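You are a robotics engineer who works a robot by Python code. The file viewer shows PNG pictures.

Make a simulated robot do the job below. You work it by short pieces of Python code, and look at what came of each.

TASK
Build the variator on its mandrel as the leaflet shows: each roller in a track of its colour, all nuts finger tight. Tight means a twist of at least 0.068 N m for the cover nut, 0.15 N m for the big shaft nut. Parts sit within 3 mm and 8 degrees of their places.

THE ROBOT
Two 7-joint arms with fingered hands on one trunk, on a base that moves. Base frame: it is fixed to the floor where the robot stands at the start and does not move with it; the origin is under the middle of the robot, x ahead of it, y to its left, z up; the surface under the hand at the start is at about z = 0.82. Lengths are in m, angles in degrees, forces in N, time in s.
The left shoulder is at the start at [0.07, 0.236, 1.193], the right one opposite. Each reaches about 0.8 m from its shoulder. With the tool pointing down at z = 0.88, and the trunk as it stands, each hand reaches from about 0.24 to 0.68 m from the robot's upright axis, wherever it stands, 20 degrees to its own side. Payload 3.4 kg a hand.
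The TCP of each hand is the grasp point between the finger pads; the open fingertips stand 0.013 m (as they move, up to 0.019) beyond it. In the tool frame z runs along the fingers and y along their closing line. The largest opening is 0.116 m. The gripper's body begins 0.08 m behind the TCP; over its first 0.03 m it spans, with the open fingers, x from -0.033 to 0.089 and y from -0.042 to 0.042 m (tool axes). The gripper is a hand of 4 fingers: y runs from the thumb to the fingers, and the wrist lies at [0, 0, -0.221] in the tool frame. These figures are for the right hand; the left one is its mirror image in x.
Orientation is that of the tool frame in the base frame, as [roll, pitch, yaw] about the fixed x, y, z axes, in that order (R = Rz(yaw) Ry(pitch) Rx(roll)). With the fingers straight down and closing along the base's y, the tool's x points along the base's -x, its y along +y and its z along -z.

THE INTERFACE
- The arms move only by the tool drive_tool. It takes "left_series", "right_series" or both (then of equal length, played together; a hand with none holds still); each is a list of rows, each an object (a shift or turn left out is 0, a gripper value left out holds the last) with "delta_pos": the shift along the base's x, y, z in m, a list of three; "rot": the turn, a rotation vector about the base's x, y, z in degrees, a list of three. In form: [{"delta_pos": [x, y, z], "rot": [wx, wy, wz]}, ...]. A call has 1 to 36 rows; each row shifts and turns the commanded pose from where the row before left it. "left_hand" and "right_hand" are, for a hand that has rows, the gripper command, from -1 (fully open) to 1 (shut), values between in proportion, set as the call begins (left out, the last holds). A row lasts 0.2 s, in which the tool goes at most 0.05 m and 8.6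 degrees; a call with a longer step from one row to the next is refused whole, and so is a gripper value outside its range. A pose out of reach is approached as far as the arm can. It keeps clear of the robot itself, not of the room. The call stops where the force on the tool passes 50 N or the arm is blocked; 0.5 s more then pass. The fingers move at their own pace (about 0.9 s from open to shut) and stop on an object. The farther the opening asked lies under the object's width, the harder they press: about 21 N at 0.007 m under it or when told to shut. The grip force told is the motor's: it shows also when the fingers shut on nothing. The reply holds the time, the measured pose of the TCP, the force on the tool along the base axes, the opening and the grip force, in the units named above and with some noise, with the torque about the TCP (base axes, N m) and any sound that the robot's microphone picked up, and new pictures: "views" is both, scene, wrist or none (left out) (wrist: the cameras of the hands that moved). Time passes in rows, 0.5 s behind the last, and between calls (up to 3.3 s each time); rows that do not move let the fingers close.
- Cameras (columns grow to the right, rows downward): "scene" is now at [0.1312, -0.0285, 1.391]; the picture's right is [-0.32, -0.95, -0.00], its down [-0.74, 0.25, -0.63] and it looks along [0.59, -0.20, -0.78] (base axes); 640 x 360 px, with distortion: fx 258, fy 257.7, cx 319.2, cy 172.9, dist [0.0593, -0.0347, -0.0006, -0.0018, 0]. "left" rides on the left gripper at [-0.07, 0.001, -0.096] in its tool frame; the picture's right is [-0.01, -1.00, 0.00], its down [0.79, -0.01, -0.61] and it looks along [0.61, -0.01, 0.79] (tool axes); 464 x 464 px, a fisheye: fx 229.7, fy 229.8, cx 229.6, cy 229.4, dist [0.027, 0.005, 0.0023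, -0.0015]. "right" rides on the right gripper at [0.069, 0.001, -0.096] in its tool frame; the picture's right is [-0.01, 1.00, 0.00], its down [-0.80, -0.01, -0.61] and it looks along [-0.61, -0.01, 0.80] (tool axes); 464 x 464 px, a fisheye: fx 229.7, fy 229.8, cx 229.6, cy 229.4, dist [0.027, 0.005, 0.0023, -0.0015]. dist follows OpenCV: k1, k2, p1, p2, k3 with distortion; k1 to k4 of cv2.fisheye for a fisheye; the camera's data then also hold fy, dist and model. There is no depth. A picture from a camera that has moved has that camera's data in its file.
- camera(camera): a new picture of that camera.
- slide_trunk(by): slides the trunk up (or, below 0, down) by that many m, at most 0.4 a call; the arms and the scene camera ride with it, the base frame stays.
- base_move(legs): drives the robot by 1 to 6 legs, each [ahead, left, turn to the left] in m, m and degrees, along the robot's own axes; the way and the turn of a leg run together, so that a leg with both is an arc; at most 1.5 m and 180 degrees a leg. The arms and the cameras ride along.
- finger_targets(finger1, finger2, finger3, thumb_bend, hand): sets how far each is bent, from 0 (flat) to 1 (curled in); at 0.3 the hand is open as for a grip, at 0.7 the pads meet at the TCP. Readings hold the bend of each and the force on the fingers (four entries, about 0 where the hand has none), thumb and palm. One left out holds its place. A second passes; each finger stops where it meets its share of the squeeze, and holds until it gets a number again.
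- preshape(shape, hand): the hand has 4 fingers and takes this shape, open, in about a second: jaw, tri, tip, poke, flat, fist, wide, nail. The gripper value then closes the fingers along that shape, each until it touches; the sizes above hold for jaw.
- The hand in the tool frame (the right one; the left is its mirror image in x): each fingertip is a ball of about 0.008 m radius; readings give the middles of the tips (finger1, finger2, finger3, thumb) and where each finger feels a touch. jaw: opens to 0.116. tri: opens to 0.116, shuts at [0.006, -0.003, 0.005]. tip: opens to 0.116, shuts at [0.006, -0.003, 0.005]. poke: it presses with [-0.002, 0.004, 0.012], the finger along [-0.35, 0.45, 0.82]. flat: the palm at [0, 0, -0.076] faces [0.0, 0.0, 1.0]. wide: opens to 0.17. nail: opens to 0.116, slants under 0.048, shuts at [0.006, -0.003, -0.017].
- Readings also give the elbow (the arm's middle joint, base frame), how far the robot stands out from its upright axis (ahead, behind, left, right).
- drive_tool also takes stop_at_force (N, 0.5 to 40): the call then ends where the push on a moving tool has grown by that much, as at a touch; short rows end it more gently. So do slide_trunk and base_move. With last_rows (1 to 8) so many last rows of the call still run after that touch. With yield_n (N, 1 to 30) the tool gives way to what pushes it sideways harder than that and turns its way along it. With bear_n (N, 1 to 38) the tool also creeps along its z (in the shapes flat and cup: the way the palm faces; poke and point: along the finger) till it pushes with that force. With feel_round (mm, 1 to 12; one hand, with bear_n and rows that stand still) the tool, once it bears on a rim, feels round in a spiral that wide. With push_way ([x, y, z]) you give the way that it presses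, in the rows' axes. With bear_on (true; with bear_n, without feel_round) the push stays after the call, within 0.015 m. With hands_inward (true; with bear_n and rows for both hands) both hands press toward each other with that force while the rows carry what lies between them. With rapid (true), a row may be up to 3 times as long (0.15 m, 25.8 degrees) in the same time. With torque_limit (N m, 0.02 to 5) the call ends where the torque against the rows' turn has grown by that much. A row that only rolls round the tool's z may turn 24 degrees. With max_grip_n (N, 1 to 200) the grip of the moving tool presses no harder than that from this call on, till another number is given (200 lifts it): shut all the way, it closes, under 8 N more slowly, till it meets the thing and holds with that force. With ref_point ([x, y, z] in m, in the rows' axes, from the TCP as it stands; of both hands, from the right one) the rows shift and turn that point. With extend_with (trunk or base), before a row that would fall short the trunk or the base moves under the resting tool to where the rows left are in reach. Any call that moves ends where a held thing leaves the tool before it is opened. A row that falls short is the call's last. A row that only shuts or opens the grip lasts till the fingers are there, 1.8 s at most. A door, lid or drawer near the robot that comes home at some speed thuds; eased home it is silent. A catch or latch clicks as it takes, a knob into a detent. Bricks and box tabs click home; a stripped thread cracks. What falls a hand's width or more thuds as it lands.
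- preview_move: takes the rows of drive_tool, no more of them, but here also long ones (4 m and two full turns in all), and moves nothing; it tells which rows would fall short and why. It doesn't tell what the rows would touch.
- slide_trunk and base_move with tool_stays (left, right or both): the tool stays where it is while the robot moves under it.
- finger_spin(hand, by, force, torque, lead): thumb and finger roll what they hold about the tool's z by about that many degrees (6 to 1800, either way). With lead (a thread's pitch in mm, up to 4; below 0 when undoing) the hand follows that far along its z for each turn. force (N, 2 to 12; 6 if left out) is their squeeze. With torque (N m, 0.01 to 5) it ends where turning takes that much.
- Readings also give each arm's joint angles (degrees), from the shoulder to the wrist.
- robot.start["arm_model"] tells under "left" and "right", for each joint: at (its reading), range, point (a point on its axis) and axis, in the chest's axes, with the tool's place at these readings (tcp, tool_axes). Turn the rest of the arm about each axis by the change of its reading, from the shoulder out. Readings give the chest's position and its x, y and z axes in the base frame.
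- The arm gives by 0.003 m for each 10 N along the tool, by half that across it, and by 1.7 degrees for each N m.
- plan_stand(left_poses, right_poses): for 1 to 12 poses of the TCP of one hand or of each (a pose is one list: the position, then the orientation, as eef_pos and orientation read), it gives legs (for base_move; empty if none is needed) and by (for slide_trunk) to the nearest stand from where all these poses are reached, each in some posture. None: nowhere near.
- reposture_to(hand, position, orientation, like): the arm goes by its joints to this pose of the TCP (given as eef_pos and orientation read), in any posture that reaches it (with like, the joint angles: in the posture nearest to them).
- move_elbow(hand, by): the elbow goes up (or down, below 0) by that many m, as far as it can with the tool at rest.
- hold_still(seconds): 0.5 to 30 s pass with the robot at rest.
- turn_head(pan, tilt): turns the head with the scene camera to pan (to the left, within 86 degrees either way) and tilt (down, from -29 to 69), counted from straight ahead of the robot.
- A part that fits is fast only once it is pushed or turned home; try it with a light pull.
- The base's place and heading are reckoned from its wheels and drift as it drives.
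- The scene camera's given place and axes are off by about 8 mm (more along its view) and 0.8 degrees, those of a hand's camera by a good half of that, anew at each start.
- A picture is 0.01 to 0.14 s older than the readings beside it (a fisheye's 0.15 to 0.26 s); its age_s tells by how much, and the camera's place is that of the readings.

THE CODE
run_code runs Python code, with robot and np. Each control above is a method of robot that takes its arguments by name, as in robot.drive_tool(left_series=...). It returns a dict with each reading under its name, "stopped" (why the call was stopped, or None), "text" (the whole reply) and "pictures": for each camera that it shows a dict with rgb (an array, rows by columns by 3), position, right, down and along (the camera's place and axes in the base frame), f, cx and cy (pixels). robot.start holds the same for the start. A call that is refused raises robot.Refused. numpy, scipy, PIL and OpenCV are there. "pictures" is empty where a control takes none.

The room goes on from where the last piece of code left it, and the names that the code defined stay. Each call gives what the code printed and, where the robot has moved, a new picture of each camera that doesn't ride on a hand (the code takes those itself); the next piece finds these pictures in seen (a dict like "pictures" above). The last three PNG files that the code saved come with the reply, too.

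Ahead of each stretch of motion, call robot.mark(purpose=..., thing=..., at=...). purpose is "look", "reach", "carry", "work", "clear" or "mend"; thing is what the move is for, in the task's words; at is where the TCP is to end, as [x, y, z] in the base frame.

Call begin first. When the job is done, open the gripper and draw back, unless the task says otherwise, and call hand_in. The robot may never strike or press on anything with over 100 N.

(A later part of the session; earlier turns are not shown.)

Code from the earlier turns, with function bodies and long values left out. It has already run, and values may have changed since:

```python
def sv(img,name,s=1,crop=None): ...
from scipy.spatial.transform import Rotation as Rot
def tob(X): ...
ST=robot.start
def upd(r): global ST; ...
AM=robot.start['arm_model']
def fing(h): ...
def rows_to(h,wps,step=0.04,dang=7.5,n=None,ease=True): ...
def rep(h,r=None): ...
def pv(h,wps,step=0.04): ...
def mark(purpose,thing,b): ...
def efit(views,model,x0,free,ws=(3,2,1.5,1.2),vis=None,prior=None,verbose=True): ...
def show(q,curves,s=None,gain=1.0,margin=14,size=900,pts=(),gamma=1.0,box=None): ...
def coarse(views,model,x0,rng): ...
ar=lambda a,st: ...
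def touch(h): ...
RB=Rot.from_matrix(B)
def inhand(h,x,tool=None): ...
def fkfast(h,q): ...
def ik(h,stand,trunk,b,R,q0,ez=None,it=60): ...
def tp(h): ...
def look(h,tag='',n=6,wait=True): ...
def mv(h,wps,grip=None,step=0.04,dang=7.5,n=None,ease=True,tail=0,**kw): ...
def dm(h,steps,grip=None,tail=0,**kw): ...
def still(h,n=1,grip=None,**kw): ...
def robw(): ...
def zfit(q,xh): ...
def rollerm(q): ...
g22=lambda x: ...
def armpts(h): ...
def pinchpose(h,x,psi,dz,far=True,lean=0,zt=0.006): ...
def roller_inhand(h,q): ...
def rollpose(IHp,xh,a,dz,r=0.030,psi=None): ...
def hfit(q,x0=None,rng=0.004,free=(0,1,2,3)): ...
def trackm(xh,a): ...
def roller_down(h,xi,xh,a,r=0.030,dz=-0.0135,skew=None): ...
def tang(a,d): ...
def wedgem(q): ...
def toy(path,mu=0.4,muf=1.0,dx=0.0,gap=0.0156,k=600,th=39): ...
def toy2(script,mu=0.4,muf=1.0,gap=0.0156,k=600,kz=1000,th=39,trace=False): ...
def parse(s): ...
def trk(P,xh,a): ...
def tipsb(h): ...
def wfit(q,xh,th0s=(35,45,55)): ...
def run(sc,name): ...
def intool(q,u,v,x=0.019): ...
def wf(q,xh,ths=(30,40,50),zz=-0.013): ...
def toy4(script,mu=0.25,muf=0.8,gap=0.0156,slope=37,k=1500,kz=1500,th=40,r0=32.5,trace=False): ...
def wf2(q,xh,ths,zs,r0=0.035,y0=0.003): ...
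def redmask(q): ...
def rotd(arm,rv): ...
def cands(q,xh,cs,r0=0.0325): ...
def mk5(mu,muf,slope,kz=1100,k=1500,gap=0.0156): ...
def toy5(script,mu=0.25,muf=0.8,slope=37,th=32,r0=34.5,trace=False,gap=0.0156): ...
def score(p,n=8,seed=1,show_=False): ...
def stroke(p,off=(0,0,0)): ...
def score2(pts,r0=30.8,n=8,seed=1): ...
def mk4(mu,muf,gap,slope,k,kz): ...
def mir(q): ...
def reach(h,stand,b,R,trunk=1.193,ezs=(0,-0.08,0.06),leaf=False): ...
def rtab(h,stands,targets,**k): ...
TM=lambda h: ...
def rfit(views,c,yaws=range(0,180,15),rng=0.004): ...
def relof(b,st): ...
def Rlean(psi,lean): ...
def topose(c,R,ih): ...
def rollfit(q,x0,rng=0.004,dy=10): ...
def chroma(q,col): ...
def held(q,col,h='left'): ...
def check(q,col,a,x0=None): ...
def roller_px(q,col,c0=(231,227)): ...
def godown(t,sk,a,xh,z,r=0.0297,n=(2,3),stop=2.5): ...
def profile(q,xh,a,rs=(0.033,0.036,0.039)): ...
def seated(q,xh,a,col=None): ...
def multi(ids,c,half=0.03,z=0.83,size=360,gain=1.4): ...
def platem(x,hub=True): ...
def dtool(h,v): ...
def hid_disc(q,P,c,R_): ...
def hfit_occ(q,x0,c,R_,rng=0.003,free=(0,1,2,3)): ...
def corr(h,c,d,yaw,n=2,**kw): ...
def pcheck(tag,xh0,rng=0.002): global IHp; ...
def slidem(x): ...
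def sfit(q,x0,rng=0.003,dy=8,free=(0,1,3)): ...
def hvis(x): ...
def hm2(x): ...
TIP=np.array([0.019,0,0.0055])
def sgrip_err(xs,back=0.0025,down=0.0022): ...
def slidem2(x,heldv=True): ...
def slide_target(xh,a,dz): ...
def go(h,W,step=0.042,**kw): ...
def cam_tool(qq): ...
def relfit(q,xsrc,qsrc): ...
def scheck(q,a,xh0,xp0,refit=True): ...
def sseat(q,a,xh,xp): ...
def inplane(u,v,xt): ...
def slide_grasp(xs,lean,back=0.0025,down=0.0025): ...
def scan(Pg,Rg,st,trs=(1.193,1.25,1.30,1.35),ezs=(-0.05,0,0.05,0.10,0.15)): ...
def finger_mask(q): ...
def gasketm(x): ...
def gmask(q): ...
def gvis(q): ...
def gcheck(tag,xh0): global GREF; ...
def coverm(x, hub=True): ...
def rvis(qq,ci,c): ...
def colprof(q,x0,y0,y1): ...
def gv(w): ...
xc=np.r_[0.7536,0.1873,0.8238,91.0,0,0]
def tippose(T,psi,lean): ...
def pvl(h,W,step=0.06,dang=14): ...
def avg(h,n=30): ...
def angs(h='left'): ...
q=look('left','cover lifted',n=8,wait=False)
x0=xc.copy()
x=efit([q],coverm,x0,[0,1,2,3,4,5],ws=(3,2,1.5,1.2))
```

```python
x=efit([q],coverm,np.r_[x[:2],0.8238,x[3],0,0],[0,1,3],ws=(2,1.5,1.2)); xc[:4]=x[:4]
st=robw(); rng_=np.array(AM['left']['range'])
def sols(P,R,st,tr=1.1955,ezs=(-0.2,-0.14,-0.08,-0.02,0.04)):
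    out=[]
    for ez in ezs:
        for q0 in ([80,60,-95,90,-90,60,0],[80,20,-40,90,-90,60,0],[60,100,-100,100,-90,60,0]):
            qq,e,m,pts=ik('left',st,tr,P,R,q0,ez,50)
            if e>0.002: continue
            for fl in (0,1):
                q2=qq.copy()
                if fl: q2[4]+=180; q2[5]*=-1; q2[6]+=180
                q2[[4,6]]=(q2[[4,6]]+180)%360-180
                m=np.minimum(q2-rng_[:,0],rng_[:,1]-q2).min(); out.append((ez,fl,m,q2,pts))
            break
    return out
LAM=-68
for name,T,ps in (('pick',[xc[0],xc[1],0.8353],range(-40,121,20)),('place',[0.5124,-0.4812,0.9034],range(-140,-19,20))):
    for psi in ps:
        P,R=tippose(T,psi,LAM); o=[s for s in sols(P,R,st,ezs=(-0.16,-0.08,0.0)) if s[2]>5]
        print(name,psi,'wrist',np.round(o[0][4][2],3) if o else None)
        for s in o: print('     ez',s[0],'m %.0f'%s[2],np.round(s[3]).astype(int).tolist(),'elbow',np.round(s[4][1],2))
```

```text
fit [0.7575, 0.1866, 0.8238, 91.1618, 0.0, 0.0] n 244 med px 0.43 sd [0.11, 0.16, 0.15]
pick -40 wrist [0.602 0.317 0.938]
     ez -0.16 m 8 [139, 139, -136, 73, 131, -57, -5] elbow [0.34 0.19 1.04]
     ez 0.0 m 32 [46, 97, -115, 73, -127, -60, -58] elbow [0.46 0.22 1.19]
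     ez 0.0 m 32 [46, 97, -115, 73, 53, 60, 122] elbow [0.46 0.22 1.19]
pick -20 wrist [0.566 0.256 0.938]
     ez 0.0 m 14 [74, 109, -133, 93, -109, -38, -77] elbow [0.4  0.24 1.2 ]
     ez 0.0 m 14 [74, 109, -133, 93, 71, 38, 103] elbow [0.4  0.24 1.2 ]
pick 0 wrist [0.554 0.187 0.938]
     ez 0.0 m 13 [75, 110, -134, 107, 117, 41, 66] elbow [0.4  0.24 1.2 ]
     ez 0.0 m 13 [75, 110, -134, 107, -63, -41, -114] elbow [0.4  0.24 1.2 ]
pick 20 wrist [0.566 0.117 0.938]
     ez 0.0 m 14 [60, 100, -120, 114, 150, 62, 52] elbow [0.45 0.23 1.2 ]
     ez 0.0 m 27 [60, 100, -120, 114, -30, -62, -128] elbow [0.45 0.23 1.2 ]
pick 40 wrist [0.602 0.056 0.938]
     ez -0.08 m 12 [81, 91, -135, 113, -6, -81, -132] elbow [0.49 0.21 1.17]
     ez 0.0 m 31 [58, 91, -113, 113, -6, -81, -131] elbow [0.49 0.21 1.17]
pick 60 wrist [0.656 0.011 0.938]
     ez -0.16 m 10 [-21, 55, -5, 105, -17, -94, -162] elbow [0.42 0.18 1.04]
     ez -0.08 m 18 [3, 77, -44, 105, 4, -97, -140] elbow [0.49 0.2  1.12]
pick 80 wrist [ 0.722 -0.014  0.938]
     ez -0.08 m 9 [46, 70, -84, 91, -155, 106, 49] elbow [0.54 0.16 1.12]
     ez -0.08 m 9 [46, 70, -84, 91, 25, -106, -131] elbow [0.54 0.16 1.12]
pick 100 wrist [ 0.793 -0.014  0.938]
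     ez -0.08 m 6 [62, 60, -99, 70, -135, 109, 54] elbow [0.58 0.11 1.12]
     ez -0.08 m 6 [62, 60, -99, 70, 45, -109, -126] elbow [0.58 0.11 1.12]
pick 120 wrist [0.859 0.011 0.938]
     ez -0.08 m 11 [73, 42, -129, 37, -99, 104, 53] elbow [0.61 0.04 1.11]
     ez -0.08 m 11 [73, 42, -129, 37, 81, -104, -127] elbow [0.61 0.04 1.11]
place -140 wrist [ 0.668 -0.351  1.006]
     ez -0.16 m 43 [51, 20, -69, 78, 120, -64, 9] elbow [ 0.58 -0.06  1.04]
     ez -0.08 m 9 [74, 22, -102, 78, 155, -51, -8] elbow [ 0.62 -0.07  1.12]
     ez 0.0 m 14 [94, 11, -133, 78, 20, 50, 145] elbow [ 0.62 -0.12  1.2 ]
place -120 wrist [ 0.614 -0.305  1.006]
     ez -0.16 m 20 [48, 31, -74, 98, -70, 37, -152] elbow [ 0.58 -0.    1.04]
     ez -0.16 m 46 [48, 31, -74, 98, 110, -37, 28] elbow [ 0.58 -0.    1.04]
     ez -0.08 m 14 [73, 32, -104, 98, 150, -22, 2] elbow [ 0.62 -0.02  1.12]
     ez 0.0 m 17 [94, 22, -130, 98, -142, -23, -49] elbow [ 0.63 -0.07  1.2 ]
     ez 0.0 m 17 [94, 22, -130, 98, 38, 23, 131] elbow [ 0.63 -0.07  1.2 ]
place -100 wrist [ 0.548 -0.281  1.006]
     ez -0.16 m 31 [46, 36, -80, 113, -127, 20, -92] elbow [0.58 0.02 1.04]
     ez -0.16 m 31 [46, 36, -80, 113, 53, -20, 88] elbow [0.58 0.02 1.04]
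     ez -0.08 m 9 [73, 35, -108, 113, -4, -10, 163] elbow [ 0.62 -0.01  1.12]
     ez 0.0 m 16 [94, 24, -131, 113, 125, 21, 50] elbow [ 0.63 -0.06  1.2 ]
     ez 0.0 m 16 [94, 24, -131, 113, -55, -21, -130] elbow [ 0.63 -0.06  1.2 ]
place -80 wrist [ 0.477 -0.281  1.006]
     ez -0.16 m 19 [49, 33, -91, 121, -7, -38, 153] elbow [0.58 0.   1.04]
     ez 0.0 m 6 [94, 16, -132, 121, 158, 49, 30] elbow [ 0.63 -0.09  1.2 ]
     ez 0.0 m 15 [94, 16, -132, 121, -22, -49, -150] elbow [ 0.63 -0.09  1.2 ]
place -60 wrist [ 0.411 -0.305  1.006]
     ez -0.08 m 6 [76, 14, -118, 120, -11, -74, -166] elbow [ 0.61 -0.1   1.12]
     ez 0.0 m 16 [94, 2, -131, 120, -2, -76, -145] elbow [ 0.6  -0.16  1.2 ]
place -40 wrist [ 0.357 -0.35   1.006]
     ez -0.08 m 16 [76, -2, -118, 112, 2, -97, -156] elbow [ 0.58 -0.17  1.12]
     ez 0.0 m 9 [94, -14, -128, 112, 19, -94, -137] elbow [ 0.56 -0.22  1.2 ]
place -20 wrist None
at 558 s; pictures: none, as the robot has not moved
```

```python
def fkb(qq,st=None,tr=None):
    u,v,hb=st or robw(); tr=tr or ST['chest position'][2]; Rs=Rot.from_euler('z',hb,degrees=True); P,Q,pts,ax=fkfast('left',qq)
    return Rs.apply(P)+[u,v,tr],RB.inv()*Rs*Rot.from_matrix(Q),Rs.apply(pts[[1,3,5]])+[u,v,tr]
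def jtrack(W,q0,ez=0.0):
    qq=np.array(q0,float)
    for P,R in W:
        qq,e,m,pts=ik('left',robw(),ST['chest position'][2],P,R,qq,ez,60)
        tip=P+(RB*R).apply(TIP); cam=P+(RB*R).apply([-0.07,0,-0.096])
        print(np.round(qq).astype(int).tolist(),'m %.0f e %.3f'%(m,e),'tip',np.round(tip,3),'wrist',np.round(pts[2],3),'cam',np.round(cam,2),'elb',np.round(pts[1],2))
    return qq
q0=np.array(ST['left_joint angles']); PS1=15
Tp=np.array([xc[0],xc[1],0.8353])
Ph,Rh=tippose(Tp+[0,0,0.03],PS1,LAM)
q1=ik('left',robw(),1.1955,Ph,Rh,[63,102,-123,112,142,57,55],0.0)[0]; print(q1)
b0,R0=tp('left'); t0=b0+(RB*R0).apply(TIP); E0=R0*fkb(q0)[1].inv()
W=[]
for s in np.linspace(0,1,11)[1:]:
    qs=q0+(q1-q0)*s; qs[5]-=20*np.sin(np.pi*s); R=fkb(qs)[1]
    if s==1: R=Rh
    tip=t0+(Tp+[0,0,0.03]-t0)*s+np.array([-0.04,-0.03,0.055])*np.sin(np.pi*s)**0.7
    W.append((topose(tip,R,TIP),R))
qe=jtrack(W,q0)
r=pvl('left',W,0.06,14)
```

```text
[  77.3222  112.5762 -129.4712  118.0826  145.3011   50.1686   42.7406]
[81, 106, -104, 83, -61, 68, 88] m 41 e 0.000 tip [0.736 0.174 0.871] wrist [0.712 0.257 1.082] cam [0.64 0.2  0.97] elb [0.43 0.24 1.19]
[80, 107, -110, 76, -35, 70, 76] m 37 e 0.000 tip [0.726 0.167 0.887] wrist [0.684 0.309 1.059] cam [0.63 0.21 0.97] elb [0.42 0.24 1.19]
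[78, 108, -117, 73, -10, 72, 70] m 30 e 0.000 tip [0.72  0.161 0.898] wrist [0.649 0.337 1.024] cam [0.61 0.21 0.97] elb [0.41 0.24 1.19]
[76, 110, -125, 75, 10, 72, 70] m 22 e 0.000 tip [0.716 0.158 0.906] wrist [0.611 0.341 0.991] cam [0.61 0.2  0.97] elb [0.41 0.24 1.19]
[77, 112, -131, 80, 26, 70, 73] m 16 e 0.000 tip [0.715 0.157 0.91 ] wrist [0.576 0.328 0.965] cam [0.6  0.19 0.98] elb [0.39 0.24 1.19]
[78, 115, -135, 88, 40, 66, 76] m 12 e 0.000 tip [0.717 0.158 0.91 ] wrist [0.546 0.304 0.946] cam [0.61 0.18 0.98] elb [0.38 0.24 1.19]
[79, 118, -138, 96, 55, 60, 77] m 9 e 0.000 tip [0.722 0.161 0.907] wrist [0.523 0.269 0.935] cam [0.62 0.17 0.99] elb [0.36 0.24 1.19]
[80, 120, -139, 106, 75, 52, 73] m 8 e 0.000 tip [0.729 0.166 0.899] wrist [0.512 0.224 0.936] cam [0.63 0.17 0.99] elb [0.35 0.24 1.19]
[80, 120, -137, 115, 106, 47, 59] m 10 e 0.000 tip [0.739 0.174 0.887] wrist [0.52  0.175 0.949] cam [0.66 0.17 0.99] elb [0.35 0.24 1.19]
[78, 113, -129, 118, 146, 50, 42] m 18 e 0.000 tip [0.757 0.187 0.865] wrist [0.561 0.134 0.968] cam [0.7  0.17 0.99] elb [0.39 0.24 1.19]
15 rows: every row is in reach
at 558 s; pictures: scene
```

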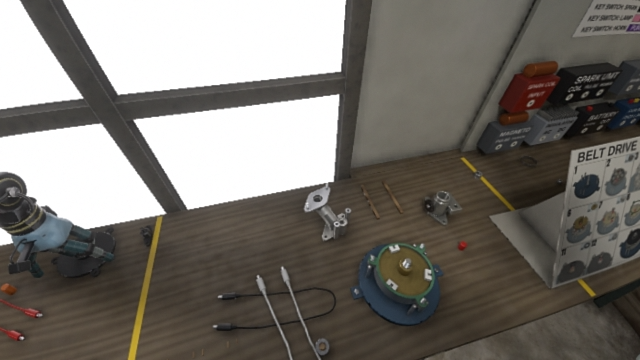

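```python
PS1=12; Ph,Rh=tippose(Tp+[0,0,0.03],PS1,LAM)
q1=ik('left',robw(),1.1955,Ph,Rh,[63,102,-123,112,142,57,55],0.0)[0]
W=[(b0+[-0.002,0,0.015],R0)]
for s in np.linspace(0,1,11)[1:]:
    qs=q0+(q1-q0)*s; qs[5]-=32*np.sin(np.pi*s**1.25); R=fkb(qs)[1]
    if s==1: R=Rh
    tip=t0+[0,0,0.015]+(Tp+[0,0,0.015]-t0)*s+np.array([-0.03,-0.05,0.06])*np.sin(np.pi*s)**0.8
    W.append((topose(tip,R,TIP),R))
qe=jtrack(W,q0)
HP=np.array([[-0.019,0.067,0.005],[-0.019,-0.067,0.005],[0.019,0.035,0.005],[0.019,-0.035,0.005]])
print('lowest tip',[round(float((P+(RB*R).apply(HP))[:,2].min()),3) for P,R in W],'max u',[round(float((P+(RB*R).apply(HP))[:,0].max()),3) for P,R in W])
WT=W
TM=np.array([0.5124,-0.4812,0.9034]); PS2=PS1-31.2-120
def carryW():
    return [tippose(T,p,LAM) for T,p in (([0.745,0.18,0.88],PS1-2),([0.725,0.14,0.93],PS1-14),([0.715,0.03,0.96],-25),([0.695,-0.12,0.975],-58),([0.64,-0.28,0.98],-92),([0.565,-0.41,0.975],-122),([0.525,-0.47,0.962],PS2+2),(TM+[0,0,0.045],PS2))]
WC=[tippose(Tp,PS1,LAM)]+carryW()+[tippose(TM,PS2,LAM)]
jtrack(WC,qe)
r=pvl('left',WT+WC,0.09,20)
```

```text
[78, 102, -100, 91, -88, 69, 105] m 45 e 0.000 tip [0.751 0.187 0.86 ] wrist [0.731 0.187 1.086] cam [0.66 0.19 0.96] elb [0.45 0.23 1.19]
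[82, 106, -102, 85, -63, 70, 91] m 41 e 0.000 tip [0.742 0.168 0.884] wrist [0.718 0.249 1.095] cam [0.65 0.2  0.98] elb [0.43 0.24 1.19]
[82, 110, -108, 82, -39, 67, 82] m 37 e 0.000 tip [0.734 0.155 0.9  ] wrist [0.683 0.293 1.073] cam [0.63 0.2  0.98] elb [0.41 0.24 1.19]
[83, 116, -114, 86, -20, 61, 79] m 31 e 0.000 tip [0.729 0.145 0.912] wrist [0.638 0.306 1.044] cam [0.62 0.18 0.98] elb [0.38 0.24 1.19]
[83, 122, -119, 94, -6, 52, 82] m 25 e 0.000 tip [0.726 0.139 0.92 ] wrist [0.596 0.294 1.023] cam [0.61 0.16 0.99] elb [0.35 0.24 1.19]
[84, 128, -121, 102, 3, 42, 89] m 19 e 0.000 tip [0.725 0.137 0.922] wrist [0.567 0.272 1.015] cam [0.61 0.14 1.  ] elb [0.32 0.24 1.19]
[84, 130, -123, 107, 11, 33, 97] m 17 e 0.000 tip [0.727 0.139 0.921] wrist [0.552 0.254 1.011] cam [0.63 0.13 1.01] elb [0.31 0.24 1.19]
[84, 131, -125, 110, 26, 28, 100] m 16 e 0.000 tip [0.731 0.145 0.914] wrist [0.544 0.24  1.002] cam [0.65 0.14 1.02] elb [0.31 0.24 1.19]
[83, 129, -128, 112, 57, 26, 87] m 18 e 0.000 tip [0.737 0.154 0.903] wrist [0.536 0.222 0.987] cam [0.66 0.15 1.01] elb [0.31 0.24 1.19]
[82, 125, -131, 115, 101, 31, 61] m 16 e 0.000 tip [0.745 0.167 0.888] wrist [0.535 0.188 0.973] cam [0.67 0.16 1.  ] elb [0.33 0.24 1.19]
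[79, 115, -130, 117, 141, 46, 43] m 17 e 0.000 tip [0.757 0.187 0.865] wrist [0.559 0.144 0.968] cam [0.7  0.17 0.99] elb [0.38 0.24 1.19]
lowest tip [0.86, 0.86, 0.858, 0.862, 0.871, 0.885, 0.897, 0.897, 0.893, 0.885, 0.865] max u [0.752, 0.745, 0.742, 0.741, 0.742, 0.745, 0.758, 0.768, 0.77, 0.765, 0.785]
[71, 106, -130, 112, 139, 52, 54] m 17 e 0.000 tip [0.757 0.187 0.835] wrist [0.559 0.144 0.938] cam [0.7  0.17 0.96] elb [0.42 0.24 1.19]
[81, 121, -130, 122, 140, 41, 39] m 17 e 0.000 tip [0.745 0.18  0.88 ] wrist [0.545 0.145 0.983] cam [0.69 0.17 1.  ] elb [0.35 0.24 1.19]
[85, 137, -124, 131, 141, 22, 26] m 10 e 0.000 tip [0.725 0.14  0.93 ] wrist [0.522 0.147 1.033] cam [0.66 0.14 1.05] elb [0.28 0.23 1.19]
[85, 136, -119, 138, 142, 6, 17] m 6 e 0.000 tip [0.715 0.03  0.96 ] wrist [0.531 0.116 1.063] cam [0.66 0.06 1.08] elb [0.28 0.23 1.19]
[84, 116, -112, 136, 151, -9, 6] m 8 e 0.000 tip [ 0.695 -0.12   0.975] wrist [0.587 0.052 1.078] cam [ 0.66 -0.07  1.1 ] elb [0.38 0.24 1.19]
[106, 81, -129, 126, 159, -19, 2] m 5 e 0.000 tip [ 0.64 -0.28  0.98] wrist [ 0.647 -0.077  1.083] cam [ 0.64 -0.22  1.1 ] elb [0.53 0.18 1.19]
[93, 45, -115, 106, 169, -34, -7] m -5 e 0.000 tip [ 0.565 -0.41   0.975] wrist [ 0.673 -0.238  1.078] cam [ 0.6  -0.36  1.1 ] elb [0.62 0.04 1.19]
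[93, 25, -117, 88, 177, -46, -15] m -13 e 0.000 tip [ 0.525 -0.47   0.962] wrist [ 0.674 -0.332  1.065] cam [ 0.57 -0.43  1.08] elb [ 0.63 -0.06  1.19]
[93, 20, -120, 85, 182, -47, -19] m -18 e 0.000 tip [ 0.512 -0.481  0.948] wrist [ 0.666 -0.348  1.051] cam [ 0.56 -0.44  1.07] elb [ 0.63 -0.08  1.19]
[94, 12, -132, 79, 199, -49, -34] m -35 e 0.000 tip [ 0.512 -0.481  0.903] wrist [ 0.666 -0.348  1.006] cam [ 0.56 -0.44  1.02] elb [ 0.62 -0.11  1.19]
20 rows: every row is in reach
at 558 s; pictures: scene
```

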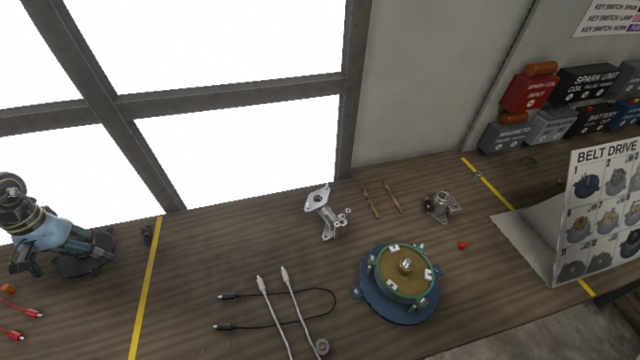

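```python
PS1=15; PS2=PS1-31.2-120
def carryW():
    return [tippose(T,p,LAM) for T,p in (([0.753,0.18,0.87],PS1-3),([0.742,0.155,0.915],-8),([0.73,0.10,0.945],-32),([0.715,0.02,0.96],-58),([0.69,-0.09,0.968],-82),([0.65,-0.21,0.972],-102),([0.60,-0.33,0.972],-118),([0.55,-0.425,0.968],-130),([0.52,-0.472,0.96],PS2+1),(TM+[0,0,0.045],PS2))]
WC=[tippose(Tp,PS1,LAM)]+carryW()+[tippose(TM,PS2,LAM)]
for ez in (0.0,-0.06): jtrack(WC,qe,ez); print()
Ph,Rh=tippose(Tp+[0,0,0.03],PS1,LAM); WT[-1]=(Ph,Rh)
r=pvl('left',WT+WC,0.06,13)
```

```text
[68, 104, -128, 113, 143, 56, 52] m 19 e 0.000 tip [0.757 0.187 0.835] wrist [0.561 0.134 0.938] cam [0.7  0.17 0.96] elb [0.43 0.24 1.19]
[79, 116, -130, 120, 142, 46, 41] m 17 e 0.000 tip [0.753 0.18  0.87 ] wrist [0.554 0.138 0.973] cam [0.69 0.17 0.99] elb [0.37 0.24 1.19]
[84, 133, -124, 122, 114, 15, 53] m 14 e 0.000 tip [0.742 0.155 0.915] wrist [0.541 0.183 1.018] cam [0.68 0.16 1.04] elb [0.3  0.24 1.19]
[85, 134, -117, 119, 0, 19, 159] m 13 e 0.000 tip [0.73  0.1   0.945] wrist [0.558 0.208 1.048] cam [0.68 0.13 1.07] elb [0.29 0.24 1.19]
[85, 125, -112, 115, -14, 38, 168] m 4 e 0.000 tip [0.715 0.02  0.96 ] wrist [0.607 0.192 1.063] cam [0.68 0.07 1.08] elb [0.34 0.24 1.19]
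[82, 109, -107, 115, -17, 45, 169] m 3 e 0.000 tip [ 0.69  -0.09   0.968] wrist [0.662 0.111 1.071] cam [ 0.68 -0.03  1.09] elb [0.41 0.24 1.19]
[94, 89, -116, 116, -22, 44, 173] m -1 e 0.000 tip [ 0.65  -0.21   0.972] wrist [ 0.692 -0.011  1.075] cam [ 0.66 -0.15  1.09] elb [0.5  0.2  1.18]
[95, 61, -118, 110, -14, 40, 171] m 1 e 0.000 tip [ 0.6   -0.33   0.972] wrist [ 0.695 -0.151  1.075] cam [ 0.63 -0.28  1.09] elb [0.59 0.11 1.19]
[93, 38, -116, 99, -8, 41, 169] m 3 e 0.000 tip [ 0.55  -0.425  0.968] wrist [ 0.681 -0.269  1.071] cam [ 0.59 -0.38  1.09] elb [0.63 0.01 1.19]
[93, 25, -117, 91, -2, 42, 165] m 7 e 0.000 tip [ 0.52  -0.472  0.96 ] wrist [ 0.664 -0.329  1.063] cam [ 0.56 -0.43  1.08] elb [ 0.63 -0.06  1.19]
[93, 22, -120, 88, 2, 42, 161] m 11 e 0.000 tip [ 0.512 -0.481  0.948] wrist [ 0.659 -0.341  1.051] cam [ 0.56 -0.44  1.07] elb [ 0.63 -0.07  1.19]
[94, 14, -131, 83, 19, 44, 146] m 16 e 0.000 tip [ 0.512 -0.481  0.903] wrist [ 0.659 -0.341  1.006] cam [ 0.56 -0.44  1.02] elb [ 0.62 -0.1   1.19]

[106, 122, -150, 113, 141, 43, 32] m -3 e 0.000 tip [0.757 0.187 0.835] wrist [0.561 0.134 0.938] cam [0.7  0.17 0.96] elb [0.35 0.24 1.13]
[103, 130, -141, 120, 147, 36, 20] m 6 e 0.000 tip [0.753 0.18  0.87 ] wrist [0.554 0.138 0.973] cam [0.69 0.17 0.99] elb [0.31 0.23 1.13]
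[101, 142, -128, 122, 172, 5, -16] m -8 e 0.000 tip [0.742 0.155 0.915] wrist [0.541 0.183 1.018] cam [0.68 0.16 1.04] elb [0.26 0.22 1.14]
[103, 142, -121, 119, 138, -24, 14] m 5 e 0.000 tip [0.73  0.1   0.945] wrist [0.558 0.208 1.048] cam [0.68 0.13 1.07] elb [0.27 0.22 1.13]
[106, 131, -121, 115, 143, -44, 6] m 16 e 0.000 tip [0.715 0.02  0.96 ] wrist [0.607 0.192 1.063] cam [0.68 0.07 1.08] elb [0.31 0.23 1.13]
[115, 116, -130, 115, 143, -51, 4] m 17 e 0.000 tip [ 0.69  -0.09   0.968] wrist [0.662 0.111 1.071] cam [ 0.68 -0.03  1.09] elb [0.39 0.24 1.13]
[59, 89, -81, 116, 157, -45, -6] m 7 e 0.000 tip [ 0.65  -0.21   0.972] wrist [ 0.692 -0.011  1.075] cam [ 0.66 -0.15  1.09] elb [0.5  0.2  1.18]
[64, 64, -81, 110, 143, -46, 8] m 21 e 0.000 tip [ 0.6   -0.33   0.972] wrist [ 0.695 -0.151  1.075] cam [ 0.63 -0.28  1.09] elb [0.58 0.12 1.13]
[75, 42, -93, 99, 146, -46, 7] m 18 e 0.000 tip [ 0.55  -0.425  0.968] wrist [ 0.681 -0.269  1.071] cam [ 0.59 -0.38  1.09] elb [0.62 0.02 1.13]
[77, 30, -96, 90, 150, -46, 4] m 14 e 0.000 tip [ 0.52  -0.472  0.96 ] wrist [ 0.664 -0.329  1.063] cam [ 0.56 -0.43  1.08] elb [ 0.63 -0.03  1.13]
[77, 27, -99, 88, 152, -45, 1] m 12 e 0.000 tip [ 0.512 -0.481  0.948] wrist [ 0.659 -0.341  1.051] cam [ 0.56 -0.44  1.07] elb [ 0.63 -0.05  1.13]
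[79, 23, -109, 83, 165, -44, -12] m -1 e 0.000 tip [ 0.512 -0.481  0.903] wrist [ 0.659 -0.341  1.006] cam [ 0.56 -0.44  1.02] elb [ 0.62 -0.07  1.13]

33 rows: every row is in reach
at 558 s; pictures: scene
```

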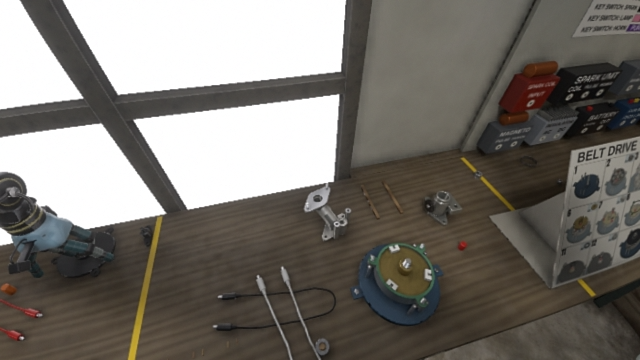

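```python
def jtrack(W,q0,ez=0.0,tr=None,short=False):
    qq=np.array(q0,float); tr=tr or ST['chest position'][2]
    for P,R in W:
        qq,e,m,pts=ik('left',robw(),tr,P,R,qq,ez,60)
        tip=P+(RB*R).apply(TIP)
        print(np.round(qq).astype(int).tolist(),'m %.0f e %.3f'%(m,e),'tip',np.round(tip,3),'' if short else 'wrist %s elb %s'%(np.round(pts[2],3),np.round(pts[1],2)))
    return qq
PS1=10; PS2=PS1-31.2-120
def carryW():
    return [tippose(T,p,LAM) for T,p in (([0.754,0.18,0.87],PS1-3),([0.745,0.155,0.91],-8),([0.735,0.10,0.935],-27),([0.722,0.02,0.95],-50),([0.695,-0.09,0.955],-75),([0.65,-0.21,0.96],-99),([0.60,-0.33,0.96],-119),([0.55,-0.425,0.958],-133),([0.52,-0.472,0.953],PS2+1),(TM+[0,0,0.045],PS2))]
WC=[tippose(Tp,PS1,LAM)]+carryW()+[tippose(TM,PS2,LAM)]
for tr,ez in ((1.27,0.0),(1.27,-0.04),(1.31,-0.03)):
    print(tr,ez); jtrack(WC,[60,100,-120,110,140,60,55],ez,tr); print()
```

```text
1.27 0.0
[91, 68, -181, 96, 149, 73, 86] m -34 e 0.000 tip [0.757 0.187 0.835] wrist [0.557 0.151 0.938] elb [0.56 0.15 1.24]
[125, 79, -205, 104, 138, 67, 77] m -58 e 0.000 tip [0.754 0.18  0.87 ] wrist [0.552 0.155 0.973] elb [0.52 0.19 1.27]
[96, 37, -216, 109, 150, 94, 112] m -69 e 0.000 tip [0.745 0.155 0.91 ] wrist [0.544 0.183 1.013] elb [0.62 0.04 1.27]
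[95, 30, -222, 110, 138, 104, 111] m -75 e 0.000 tip [0.735 0.1   0.935] wrist [0.554 0.192 1.038] elb [0.63 0.01 1.27]
[95, 20, -226, 110, 125, 111, 106] m -79 e 0.000 tip [0.722 0.02  0.95 ] wrist [0.591 0.176 1.053] elb [ 0.63 -0.03  1.27]
[94, 4, -226, 109, 117, 114, 101] m -79 e 0.000 tip [ 0.695 -0.09   0.955] wrist [0.642 0.106 1.058] elb [ 0.62 -0.11  1.27]
[94, -18, -226, 108, 115, 115, 101] m -79 e 0.000 tip [ 0.65 -0.21  0.96] wrist [ 0.682 -0.009  1.063] elb [ 0.57 -0.2   1.27]
[95, -37, -224, 99, 117, 111, 109] m -77 e 0.000 tip [ 0.6  -0.33  0.96] wrist [ 0.699 -0.152  1.063] elb [ 0.5  -0.26  1.27]
[96, -45, -220, 86, 116, 105, 117] m -73 e 0.000 tip [ 0.55  -0.425  0.958] wrist [ 0.689 -0.276  1.061] elb [ 0.47 -0.28  1.27]
[96, -45, -214, 74, 110, 98, 121] m -67 e 0.000 tip [ 0.52  -0.472  0.953] wrist [ 0.676 -0.342  1.056] elb [ 0.47 -0.28  1.27]
[97, -44, -210, 72, 107, 95, 122] m -63 e 0.000 tip [ 0.512 -0.481  0.948] wrist [ 0.671 -0.354  1.051] elb [ 0.47 -0.28  1.27]
[93, -21, -179, 63, 75, 74, 121] m -32 e 0.000 tip [ 0.512 -0.481  0.903] wrist [ 0.671 -0.354  1.006] elb [ 0.55 -0.23  1.26]

1.27 -0.04
[56, 86, -131, 96, 137, 62, 71] m 16 e 0.000 tip [0.757 0.187 0.835] wrist [0.557 0.151 0.938] elb [0.49 0.21 1.23]
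[100, 107, -160, 104, 127, 48, 57] m -13 e 0.000 tip [0.754 0.18  0.87 ] wrist [0.552 0.155 0.973] elb [0.41 0.24 1.23]
[97, 123, -144, 109, 99, 25, 64] m 3 e 0.000 tip [0.745 0.155 0.91 ] wrist [0.544 0.183 1.013] elb [0.34 0.24 1.23]
[97, 127, -138, 110, 38, 17, 115] m 9 e 0.000 tip [0.735 0.1   0.935] wrist [0.554 0.192 1.038] elb [0.32 0.24 1.23]
[99, 121, -136, 110, -2, 28, 148] m 11 e 0.000 tip [0.722 0.02  0.95 ] wrist [0.591 0.176 1.053] elb [0.35 0.24 1.23]
[107, 106, -144, 109, -12, 36, 154] m 3 e 0.000 tip [ 0.695 -0.09   0.955] wrist [0.642 0.106 1.058] elb [0.43 0.23 1.23]
[57, 82, -93, 108, -13, 39, 156] m 16 e 0.000 tip [ 0.65 -0.21  0.96] wrist [ 0.682 -0.009  1.063] elb [0.52 0.19 1.23]
[81, 55, -117, 99, -9, 41, 156] m 16 e 0.000 tip [ 0.6  -0.33  0.96] wrist [ 0.699 -0.152  1.063] elb [0.6  0.08 1.23]
[84, 30, -121, 86, -2, 45, 154] m 18 e 0.000 tip [ 0.55  -0.425  0.958] wrist [ 0.689 -0.276  1.061] elb [ 0.63 -0.03  1.23]
[85, 16, -124, 74, 5, 51, 151] m 21 e 0.000 tip [ 0.52  -0.472  0.953] wrist [ 0.676 -0.342  1.056] elb [ 0.62 -0.1   1.23]
[85, 12, -126, 72, 8, 51, 150] m 21 e 0.000 tip [ 0.512 -0.481  0.948] wrist [ 0.671 -0.354  1.051] elb [ 0.62 -0.11  1.23]
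[86, 0, -146, 63, 34, 58, 134] m 1 e 0.000 tip [ 0.512 -0.481  0.903] wrist [ 0.671 -0.354  1.006] elb [ 0.6  -0.16  1.23]

1.31 -0.03
[69, 66, -161, 87, 148, 72, 87] m -14 e 0.000 tip [0.757 0.187 0.835] wrist [0.557 0.151 0.938] elb [0.55 0.15 1.24]
[87, 71, -176, 95, 143, 72, 84] m -29 e 0.000 tip [0.754 0.18  0.87 ] wrist [0.552 0.155 0.973] elb [0.55 0.17 1.28]
[89, 41, -207, 101, 150, 91, 109] m -60 e 0.000 tip [0.745 0.155 0.91 ] wrist [0.544 0.183 1.013] elb [0.62 0.06 1.28]
[88, 33, -215, 103, 140, 102, 110] m -68 e 0.000 tip [0.735 0.1   0.935] wrist [0.554 0.192 1.038] elb [0.63 0.02 1.28]
[88, 23, -220, 103, 128, 108, 105] m -73 e 0.000 tip [0.722 0.02  0.95 ] wrist [0.591 0.176 1.053] elb [ 0.63 -0.02  1.28]
[88, 6, -222, 103, 120, 111, 100] m -75 e 0.000 tip [ 0.695 -0.09   0.955] wrist [0.642 0.106 1.058] elb [ 0.62 -0.1   1.28]
[88, -16, -224, 102, 118, 112, 100] m -77 e 0.000 tip [ 0.65 -0.21  0.96] wrist [ 0.682 -0.009  1.063] elb [ 0.58 -0.19  1.28]
[87, -35, -226, 93, 120, 109, 108] m -79 e 0.000 tip [ 0.6  -0.33  0.96] wrist [ 0.699 -0.152  1.063] elb [ 0.51 -0.26  1.28]
[87, -43, -224, 79, 118, 102, 116] m -77 e 0.000 tip [ 0.55  -0.425  0.958] wrist [ 0.689 -0.276  1.061] elb [ 0.48 -0.28  1.28]
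[88, -41, -216, 67, 109, 95, 120] m -69 e 0.000 tip [ 0.52  -0.472  0.953] wrist [ 0.676 -0.342  1.056] elb [ 0.48 -0.27  1.28]
[88, -40, -211, 64, 105, 91, 121] m -64 e 0.000 tip [ 0.512 -0.481  0.948] wrist [ 0.671 -0.354  1.051] elb [ 0.49 -0.27  1.28]
[83, -21, -183, 52, 74, 74, 122] m -36 e 0.000 tip [ 0.512 -0.481  0.903] wrist [ 0.671 -0.354  1.006] elb [ 0.54 -0.22  1.25]
at 558 s; pictures: none, as the robot has not moved
```

```python
PS1=15; PS2=PS1-31.2-120
Ph,Rh=tippose(Tp+[0,0,0.028],PS1,LAM); WT[-1]=(Ph,Rh)
mark('mend','cover',Ph)
r=upd(robot.finger_targets(hand='left',finger2=0.52,finger3=0.52)); fing('left')
print(len(rows_to('left',WT,0.04,8.0)))
r=pv('left',WT,0.04)
if 'every row is in reach' in r['text']:
    r=mv('left',WT,step=0.04,dang=8.0)
    fing('left'); print(np.round(tipsb('left'),4)); print(np.round(armpts('left'),3))
    q=look('left','cover lean hover',n=8)
    x=efit([q],coverm,coarse([q],coverm,xc,{0:ar(0.006,0.001),1:ar(0.006,0.001)}),[0,1,3],ws=(2,1.5,1.2))
    sv(show(q,coverm(x),size=900,margin=25,gain=1.0,gamma=0.55),'a.png'); sv(q['rgb'],'b.png')
```

```text
left fingers w 0.1207 bend [0.28, 0.53, 0.53, 0.29] tips [[-0.0196, 0.0675, 0.0044], [0.0194, 0.0332, 0.0047], [0.0189, -0.0332, 0.0053], [-0.0197, -0.0671, 0.0041]] ff [0.0, 0.1, 0.1, 0.0, 0.0, 0.0]
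27
preview left : every row is in reach
left t=566.9 at [0.7594 0.1871 0.883 ] yaw 15.0 tilt [51.3 13.7] F [ 0.6 -0.7  0.7] M [-0.02 -0.01  0.05] w 0.1207 g 0.1 j [  53  108 -113  118  144   55   53]
  >> stops so far: 1
left fingers w 0.1207 bend [0.28, 0.52, 0.52, 0.28] tips [[-0.0196, 0.0675, 0.0044], [0.0191, 0.0345, 0.0052], [0.0184, -0.0343, 0.0049], [-0.0186, -0.0679, 0.0037]] ff [0.0, 0.1, 0.0, 0.2, 0.1, 0.0]
[[0.753  0.2553 0.8995]
 [0.7482 0.2199 0.8633]
 [0.766  0.1534 0.8641]
 [0.787  0.1242 0.8988]]
[[ 0.36  -0.029  1.194]
 [ 0.425  0.237  1.22 ]
 [ 0.557  0.138  0.964]]
fit [0.7567, 0.1871, 0.8238, 90.4306, 0.0, 0.0] n 260 med px 0.24 sd [0.11, 0.13, 0.22]
at 567 s; pictures: scene, a.png, b.png
```

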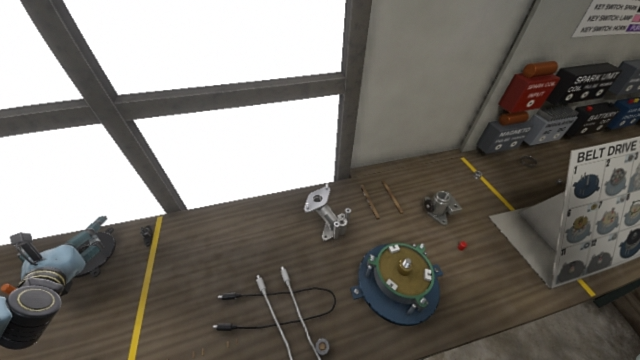

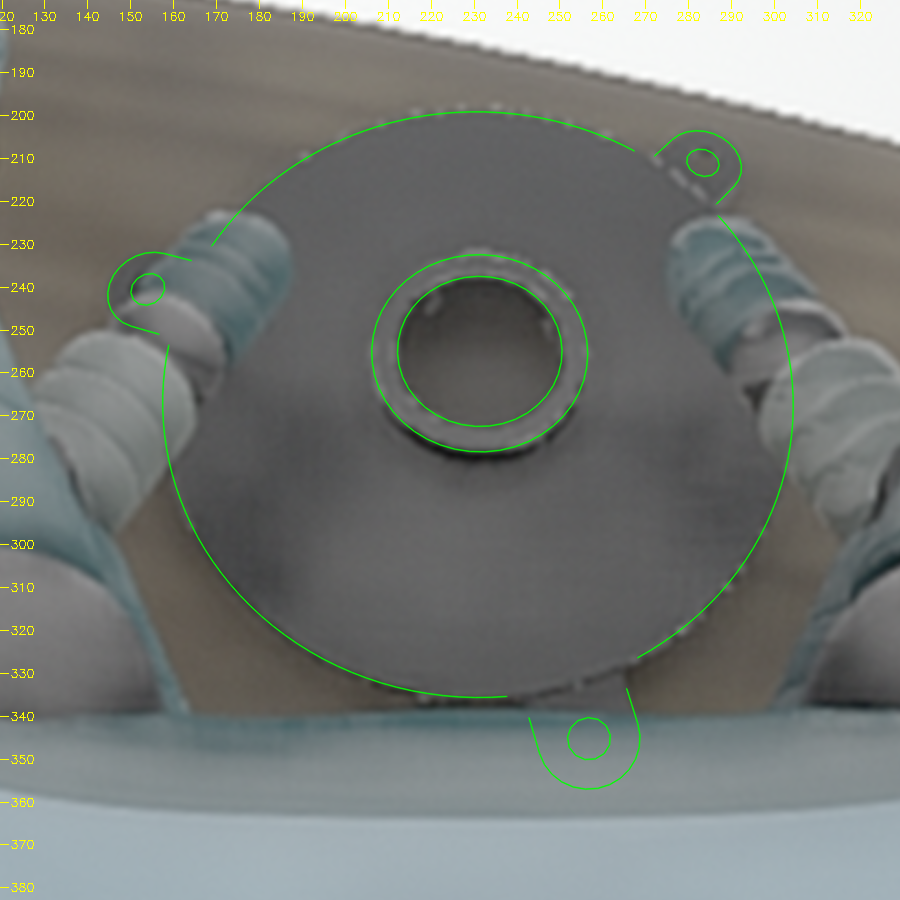

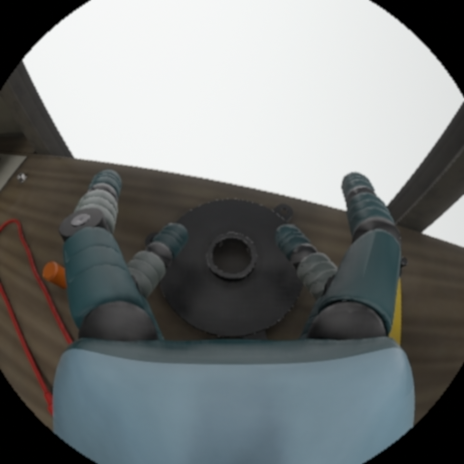

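```python
xc[:4]=x[:4]
Pg,Rg=tippose([xc[0],xc[1],0.8395],PS1,LAM)
mark('reach','cover',Pg-[0,0,0.004])
r=mv('left',[(Pg,Rg)],n=3,stop_at_force=4.0)
q=look('left','cover lean low',n=10)
x=efit([q],coverm,xc,[0,1,3],ws=(2,1.5,1.2))
b,R=tp('left'); tip=b+(RB*R).apply(TIP); print('tip',np.round(tip,4),'hub-tip mm',np.round((x[:2]-tip[:2])*1e3,2)); print(np.round(tipsb('left'),4)); fing('left')
def ballc(q,c,r=0.008):
    o=tob(q['position']); d=(c-o)/np.linalg.norm(c-o); e1=np.cross(d,[0,0,1.]); e1/=np.linalg.norm(e1); e2=np.cross(d,e1); a=np.linspace(0,2*np.pi,40)
    return c+r*(np.outer(np.cos(a),e1)+np.outer(np.sin(a),e2))
T=b+(RB*R).apply([[0.019,0.0345,0.005],[0.019,-0.0345,0.005]])
sv(show(q,coverm(x)+[ballc(q,c) for c in T],size=900,margin=5,gain=1.0,gamma=0.55),'a.png')
```

```text
left t=569.0 at [0.7586 0.1876 0.8592] yaw 15.0 tilt [51.3 13.7] F [ 0.1  0.4 -0.5] M [-0.01  0.04  0.04] w 0.1207 g 0.1 j [  52  103 -115  114  144   58   56]
  >> stops so far: 1
fit [0.7567, 0.1866, 0.8238, 90.3474, 0.0, 0.0] n 263 med px 0.20 sd [0.07, 0.1, 0.13]
tip [0.7562 0.1863 0.8395] hub-tip mm [0.58 0.24]
[[0.7515 0.255  0.8756]
 [0.7468 0.2195 0.8395]
 [0.7648 0.1531 0.8403]
 [0.786  0.1241 0.875 ]]
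left fingers w 0.1207 bend [0.28, 0.52, 0.52, 0.28] tips [[-0.0196, 0.0675, 0.0044], [0.0191, 0.0345, 0.0052], [0.0184, -0.0343, 0.0049], [-0.0186, -0.0679, 0.0037]] ff [0.1, 0.0, 0.0, 0.0, 0.1, 0.0]
at 570 s; pictures: scene, a.png
```

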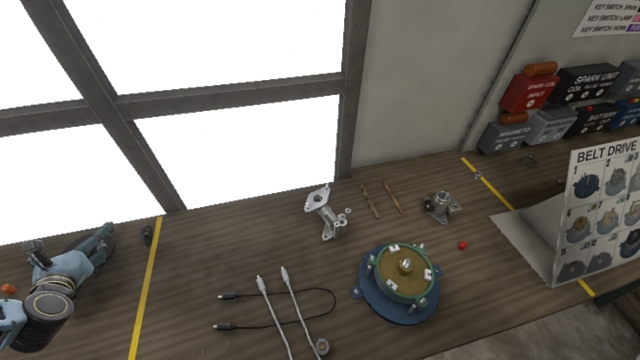

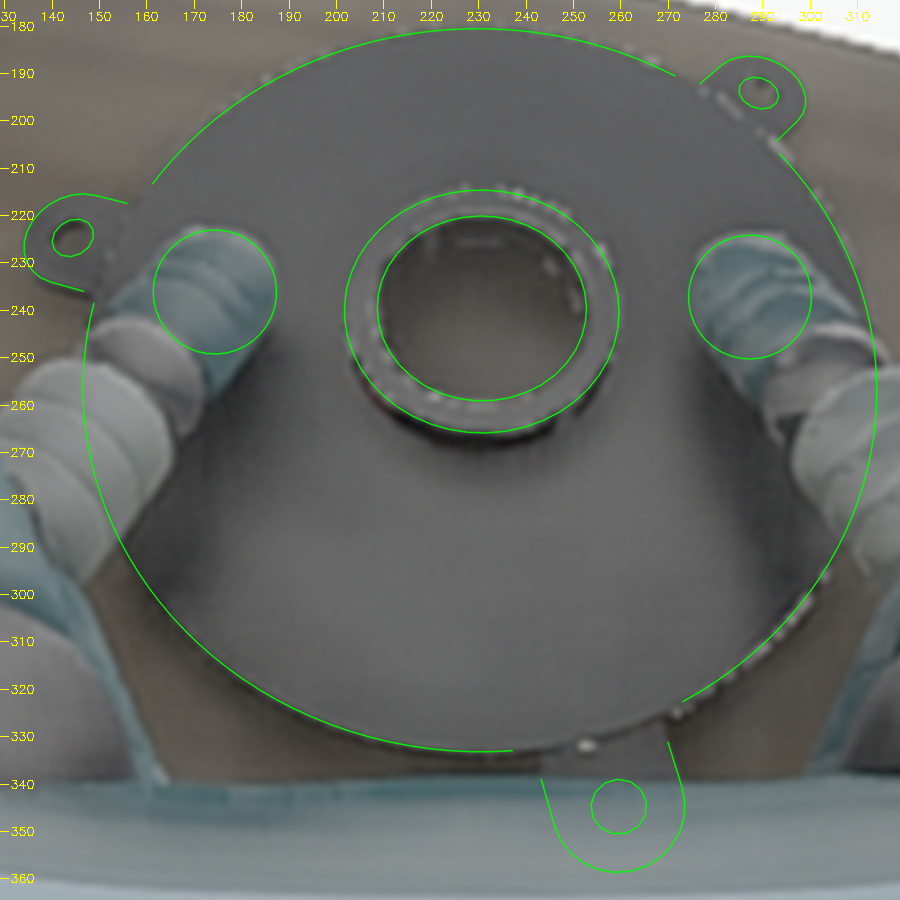

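```python
r=dm('left',[([0.0002,0.0002,-0.0025],0,1)],bear_n=2.0,push_way=[0,0,-1],tail=5); fing('left'); touch('left'); print(np.round(tipsb('left'),4))
def angs(h='left'):
    b,R=tp(h); T=np.array(ST[h+'_fingertips']); out=[]
    for t,c in zip(T,ST.get(h+'_touch') or [None]*4):
        if c is not None:
            d=(RB*R).apply(np.array(c)-t); out.append((np.round(d*1e3,1).tolist(),round(float(np.degrees(np.arctan2(-d[2],np.hypot(d[0],d[1])))),1),np.round(b+(RB*R).apply(c),4).tolist()))
    print('contact offsets (bench), angle under equator, place',out)
angs()
```

```text
left t=571.4 at [0.7579 0.1867 0.8542] yaw 15.3 tilt [51.2 14. ] F [0.5 0.3 2.1] M [-0.05 -0.06  0.04] w 0.1207 g 1.5 j [  52  102 -115  113  144   59   57]
  >> stops so far: 1
left fingers w 0.1207 bend [0.28, 0.52, 0.52, 0.28] tips [[-0.0196, 0.0675, 0.0044], [0.019, 0.0336, 0.004], [0.0184, -0.0343, 0.0049], [-0.0186, -0.0679, 0.0037]] ff [0.0, 0.9, 1.9, 0.1, 0.0, 0.0]
touch [None, [0.0241, 0.0371, 0.0111], [0.0239, -0.0374, 0.0124], None] meanF [0.28 0.13 1.12]
[[0.7511 0.2549 0.8707]
 [0.7457 0.2182 0.8351]
 [0.7647 0.153  0.8354]
 [0.7858 0.124  0.8702]]
contact offsets (bench), angle under equator, place [([3.6, 4.6, -7.4], 51.8, [0.7493, 0.2228, 0.8277]), ([5.5, -1.7, -7.9], 53.8, [0.7702, 0.1513, 0.8275])]
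at 571 s; pictures: scene
```

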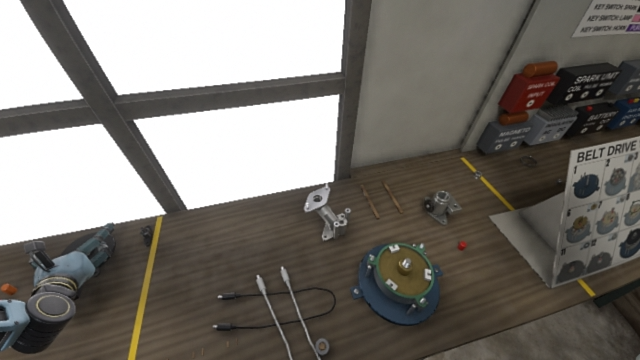

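```python
r=upd(robot.finger_targets(hand='left',finger2=0.76,finger3=0.76)); fing('left'); touch('left'); rep('left'); angs(); print(np.round(tipsb('left'),4))
```

```text
left fingers w 0.1207 bend [0.28, 0.54, 0.56, 0.28] tips [[-0.0196, 0.0675, 0.0044], [0.0196, 0.0318, 0.0059], [0.0192, -0.0281, 0.0062], [-0.0186, -0.0679, 0.0037]] ff [0.0, 2.0, 2.2, 0.1, 0.0, 0.0]
touch [None, [0.0245, 0.0339, 0.0159], [0.0235, -0.03, 0.0148], None] meanF [-0.81  0.16  3.87]
left t=572.5 at [0.7579 0.1867 0.8542] yaw 15.3 tilt [51.2 14. ] F [-1.8  0.2  4.7] M [ 0.02  0.01 -0.01] w 0.1207 g 1.8 j [  52  102 -115  114  144   59   57]
contact offsets (bench), angle under equator, place [([6.6, 4.0, -8.3], 47.1, [0.7543, 0.2208, 0.8255]), ([6.6, -0.2, -7.2], 47.4, [0.7705, 0.159, 0.8269])]
[[0.7511 0.2549 0.8707]
 [0.7477 0.2169 0.8338]
 [0.7639 0.1592 0.8342]
 [0.7858 0.124  0.8702]]
at 573 s; pictures: scene
```

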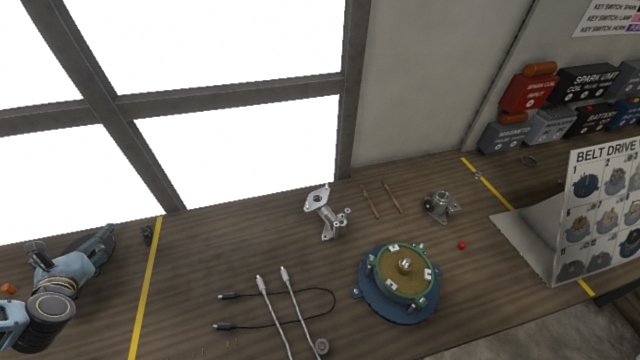

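```python
r=dm('left',[([-0.0003,0,0.0012],0,1)],tail=1); fing('left'); touch('left'); angs()
r=upd(robot.finger_targets(hand='left',finger2=0.76,finger3=0.76)); fing('left'); touch('left'); rep('left'); angs(); print(np.round(tipsb('left'),4))
```

```text
left t=573.6 at [0.7578 0.1865 0.8551] yaw 15.2 tilt [51.2 13.9] F [-0.4 -0.5 -0.1] M [0.   0.   0.04] w 0.1207 g 0.1 j [  52  102 -115  114  144   59   57] STOP: stopped in row 2 (left hand): the held thing left the tool; the commanded pose is now the measured one
  >> stops so far: 1
left fingers w 0.1207 bend [0.28, 0.54, 0.58, 0.28] tips [[-0.0196, 0.0675, 0.0044], [0.0196, 0.0318, 0.0059], [0.0181, -0.026, 0.0066], [-0.0186, -0.0679, 0.0037]] ff [0.0, 0.1, 0.0, 0.1, 0.1, 0.0]
touch None meanF None
contact offsets (bench), angle under equator, place []
left fingers w 0.1207 bend [0.28, 0.58, 0.62, 0.28] tips [[-0.0196, 0.0675, 0.0044], [0.0193, 0.0253, 0.0061], [0.0189, -0.0202, 0.0054], [-0.0186, -0.0679, 0.0037]] ff [0.1, 6.1, 6.1, 0.1, 0.0, 0.0]
touch [None, [0.0192, 0.0189, 0.0063], [0.0192, -0.0138, 0.0048], None] meanF [ 0.09  0.04 -0.13]
left t=574.5 at [0.7578 0.1865 0.8551] yaw 15.2 tilt [51.2 13.9] F [ 0.8 -0.5  1.1] M [0.01 0.   0.  ] w 0.1207 g 5.8 j [  52  102 -115  114  144   59   57]
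contact offsets (bench), angle under equator, place [([1.9, -6.1, 0.0], -0.2, [0.7514, 0.2044, 0.8349]), ([-2.3, 6.0, -0.1], 0.5, [0.7587, 0.1725, 0.8355])]
[[0.7511 0.2547 0.8715]
 [0.7496 0.2105 0.8349]
 [0.761  0.1665 0.8356]
 [0.7857 0.1238 0.871 ]]
at 575 s; pictures: scene
```

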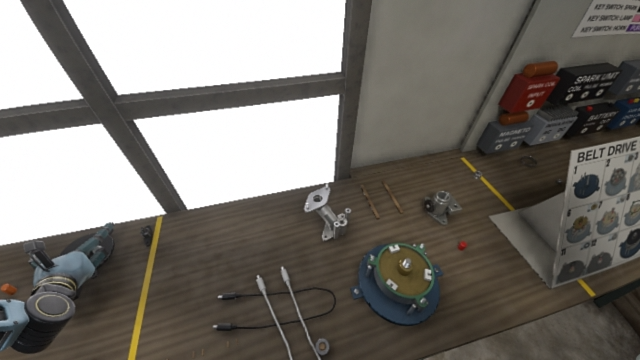

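```python
mark('carry','cover',tippose(TM,PS2,LAM)[0])
r=dm('left',[([0,0,0.004],0,2),([-0.001,-0.001,0.010],0,2)],tail=2); fing('left'); touch('left'); angs()
q=look('left','cover lifted lean',n=10,wait=False)
b,R=tp('left'); mid=tipsb('left')[1:3].mean(0)
x0=np.r_[mid[:2],mid[2]-0.0115,90.4,0,0]
x=efit([q],coverm,x0,[0,1,2,3,4,5],ws=(3,2,1.5,1.2))
print('cover in tool',np.round(inhand('left',x)[0],4),'mid',mid)
sv(show(q,coverm(x),size=900,margin=5,gain=1.0,gamma=0.55),'a.png')
```

```text
left t=575.8 at [0.7568 0.1855 0.8691] yaw 15.2 tilt [51.2 13.9] F [-0.4  0.8 -0.8] M [-0.01 -0.    0.  ] w 0.1207 g 5.8 j [  52  105 -114  117  144   58   54]
  >> stops so far: 1
left fingers w 0.1207 bend [0.28, 0.58, 0.62, 0.28] tips [[-0.0196, 0.0675, 0.0044], [0.0193, 0.0253, 0.0061], [0.0189, -0.0202, 0.0054], [-0.0186, -0.0679, 0.0037]] ff [0.0, 6.0, 5.9, 0.0, 0.1, 0.1]
touch [None, [0.019, 0.0189, 0.0072], [0.0188, -0.0137, 0.005], None] meanF [0.05 0.24 0.19]
contact offsets (bench), angle under equator, place [([2.8, -5.9, -0.1], 1.1, [0.7513, 0.2036, 0.8487]), ([-2.0, 6.2, 0.2], -2.1, [0.758, 0.1717, 0.8498])]
fit [0.7533, 0.1872, 0.8371, 88.7195, 0.1988, -0.7632] n 260 med px 0.20 sd [0.12, 0.13, 0.25, 0.18, 0.32, 0.34]
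cover in tool [0.0306 0.0026 0.0097] mid [0.754  0.1873 0.8492]
at 576 s; pictures: scene, a.png
```

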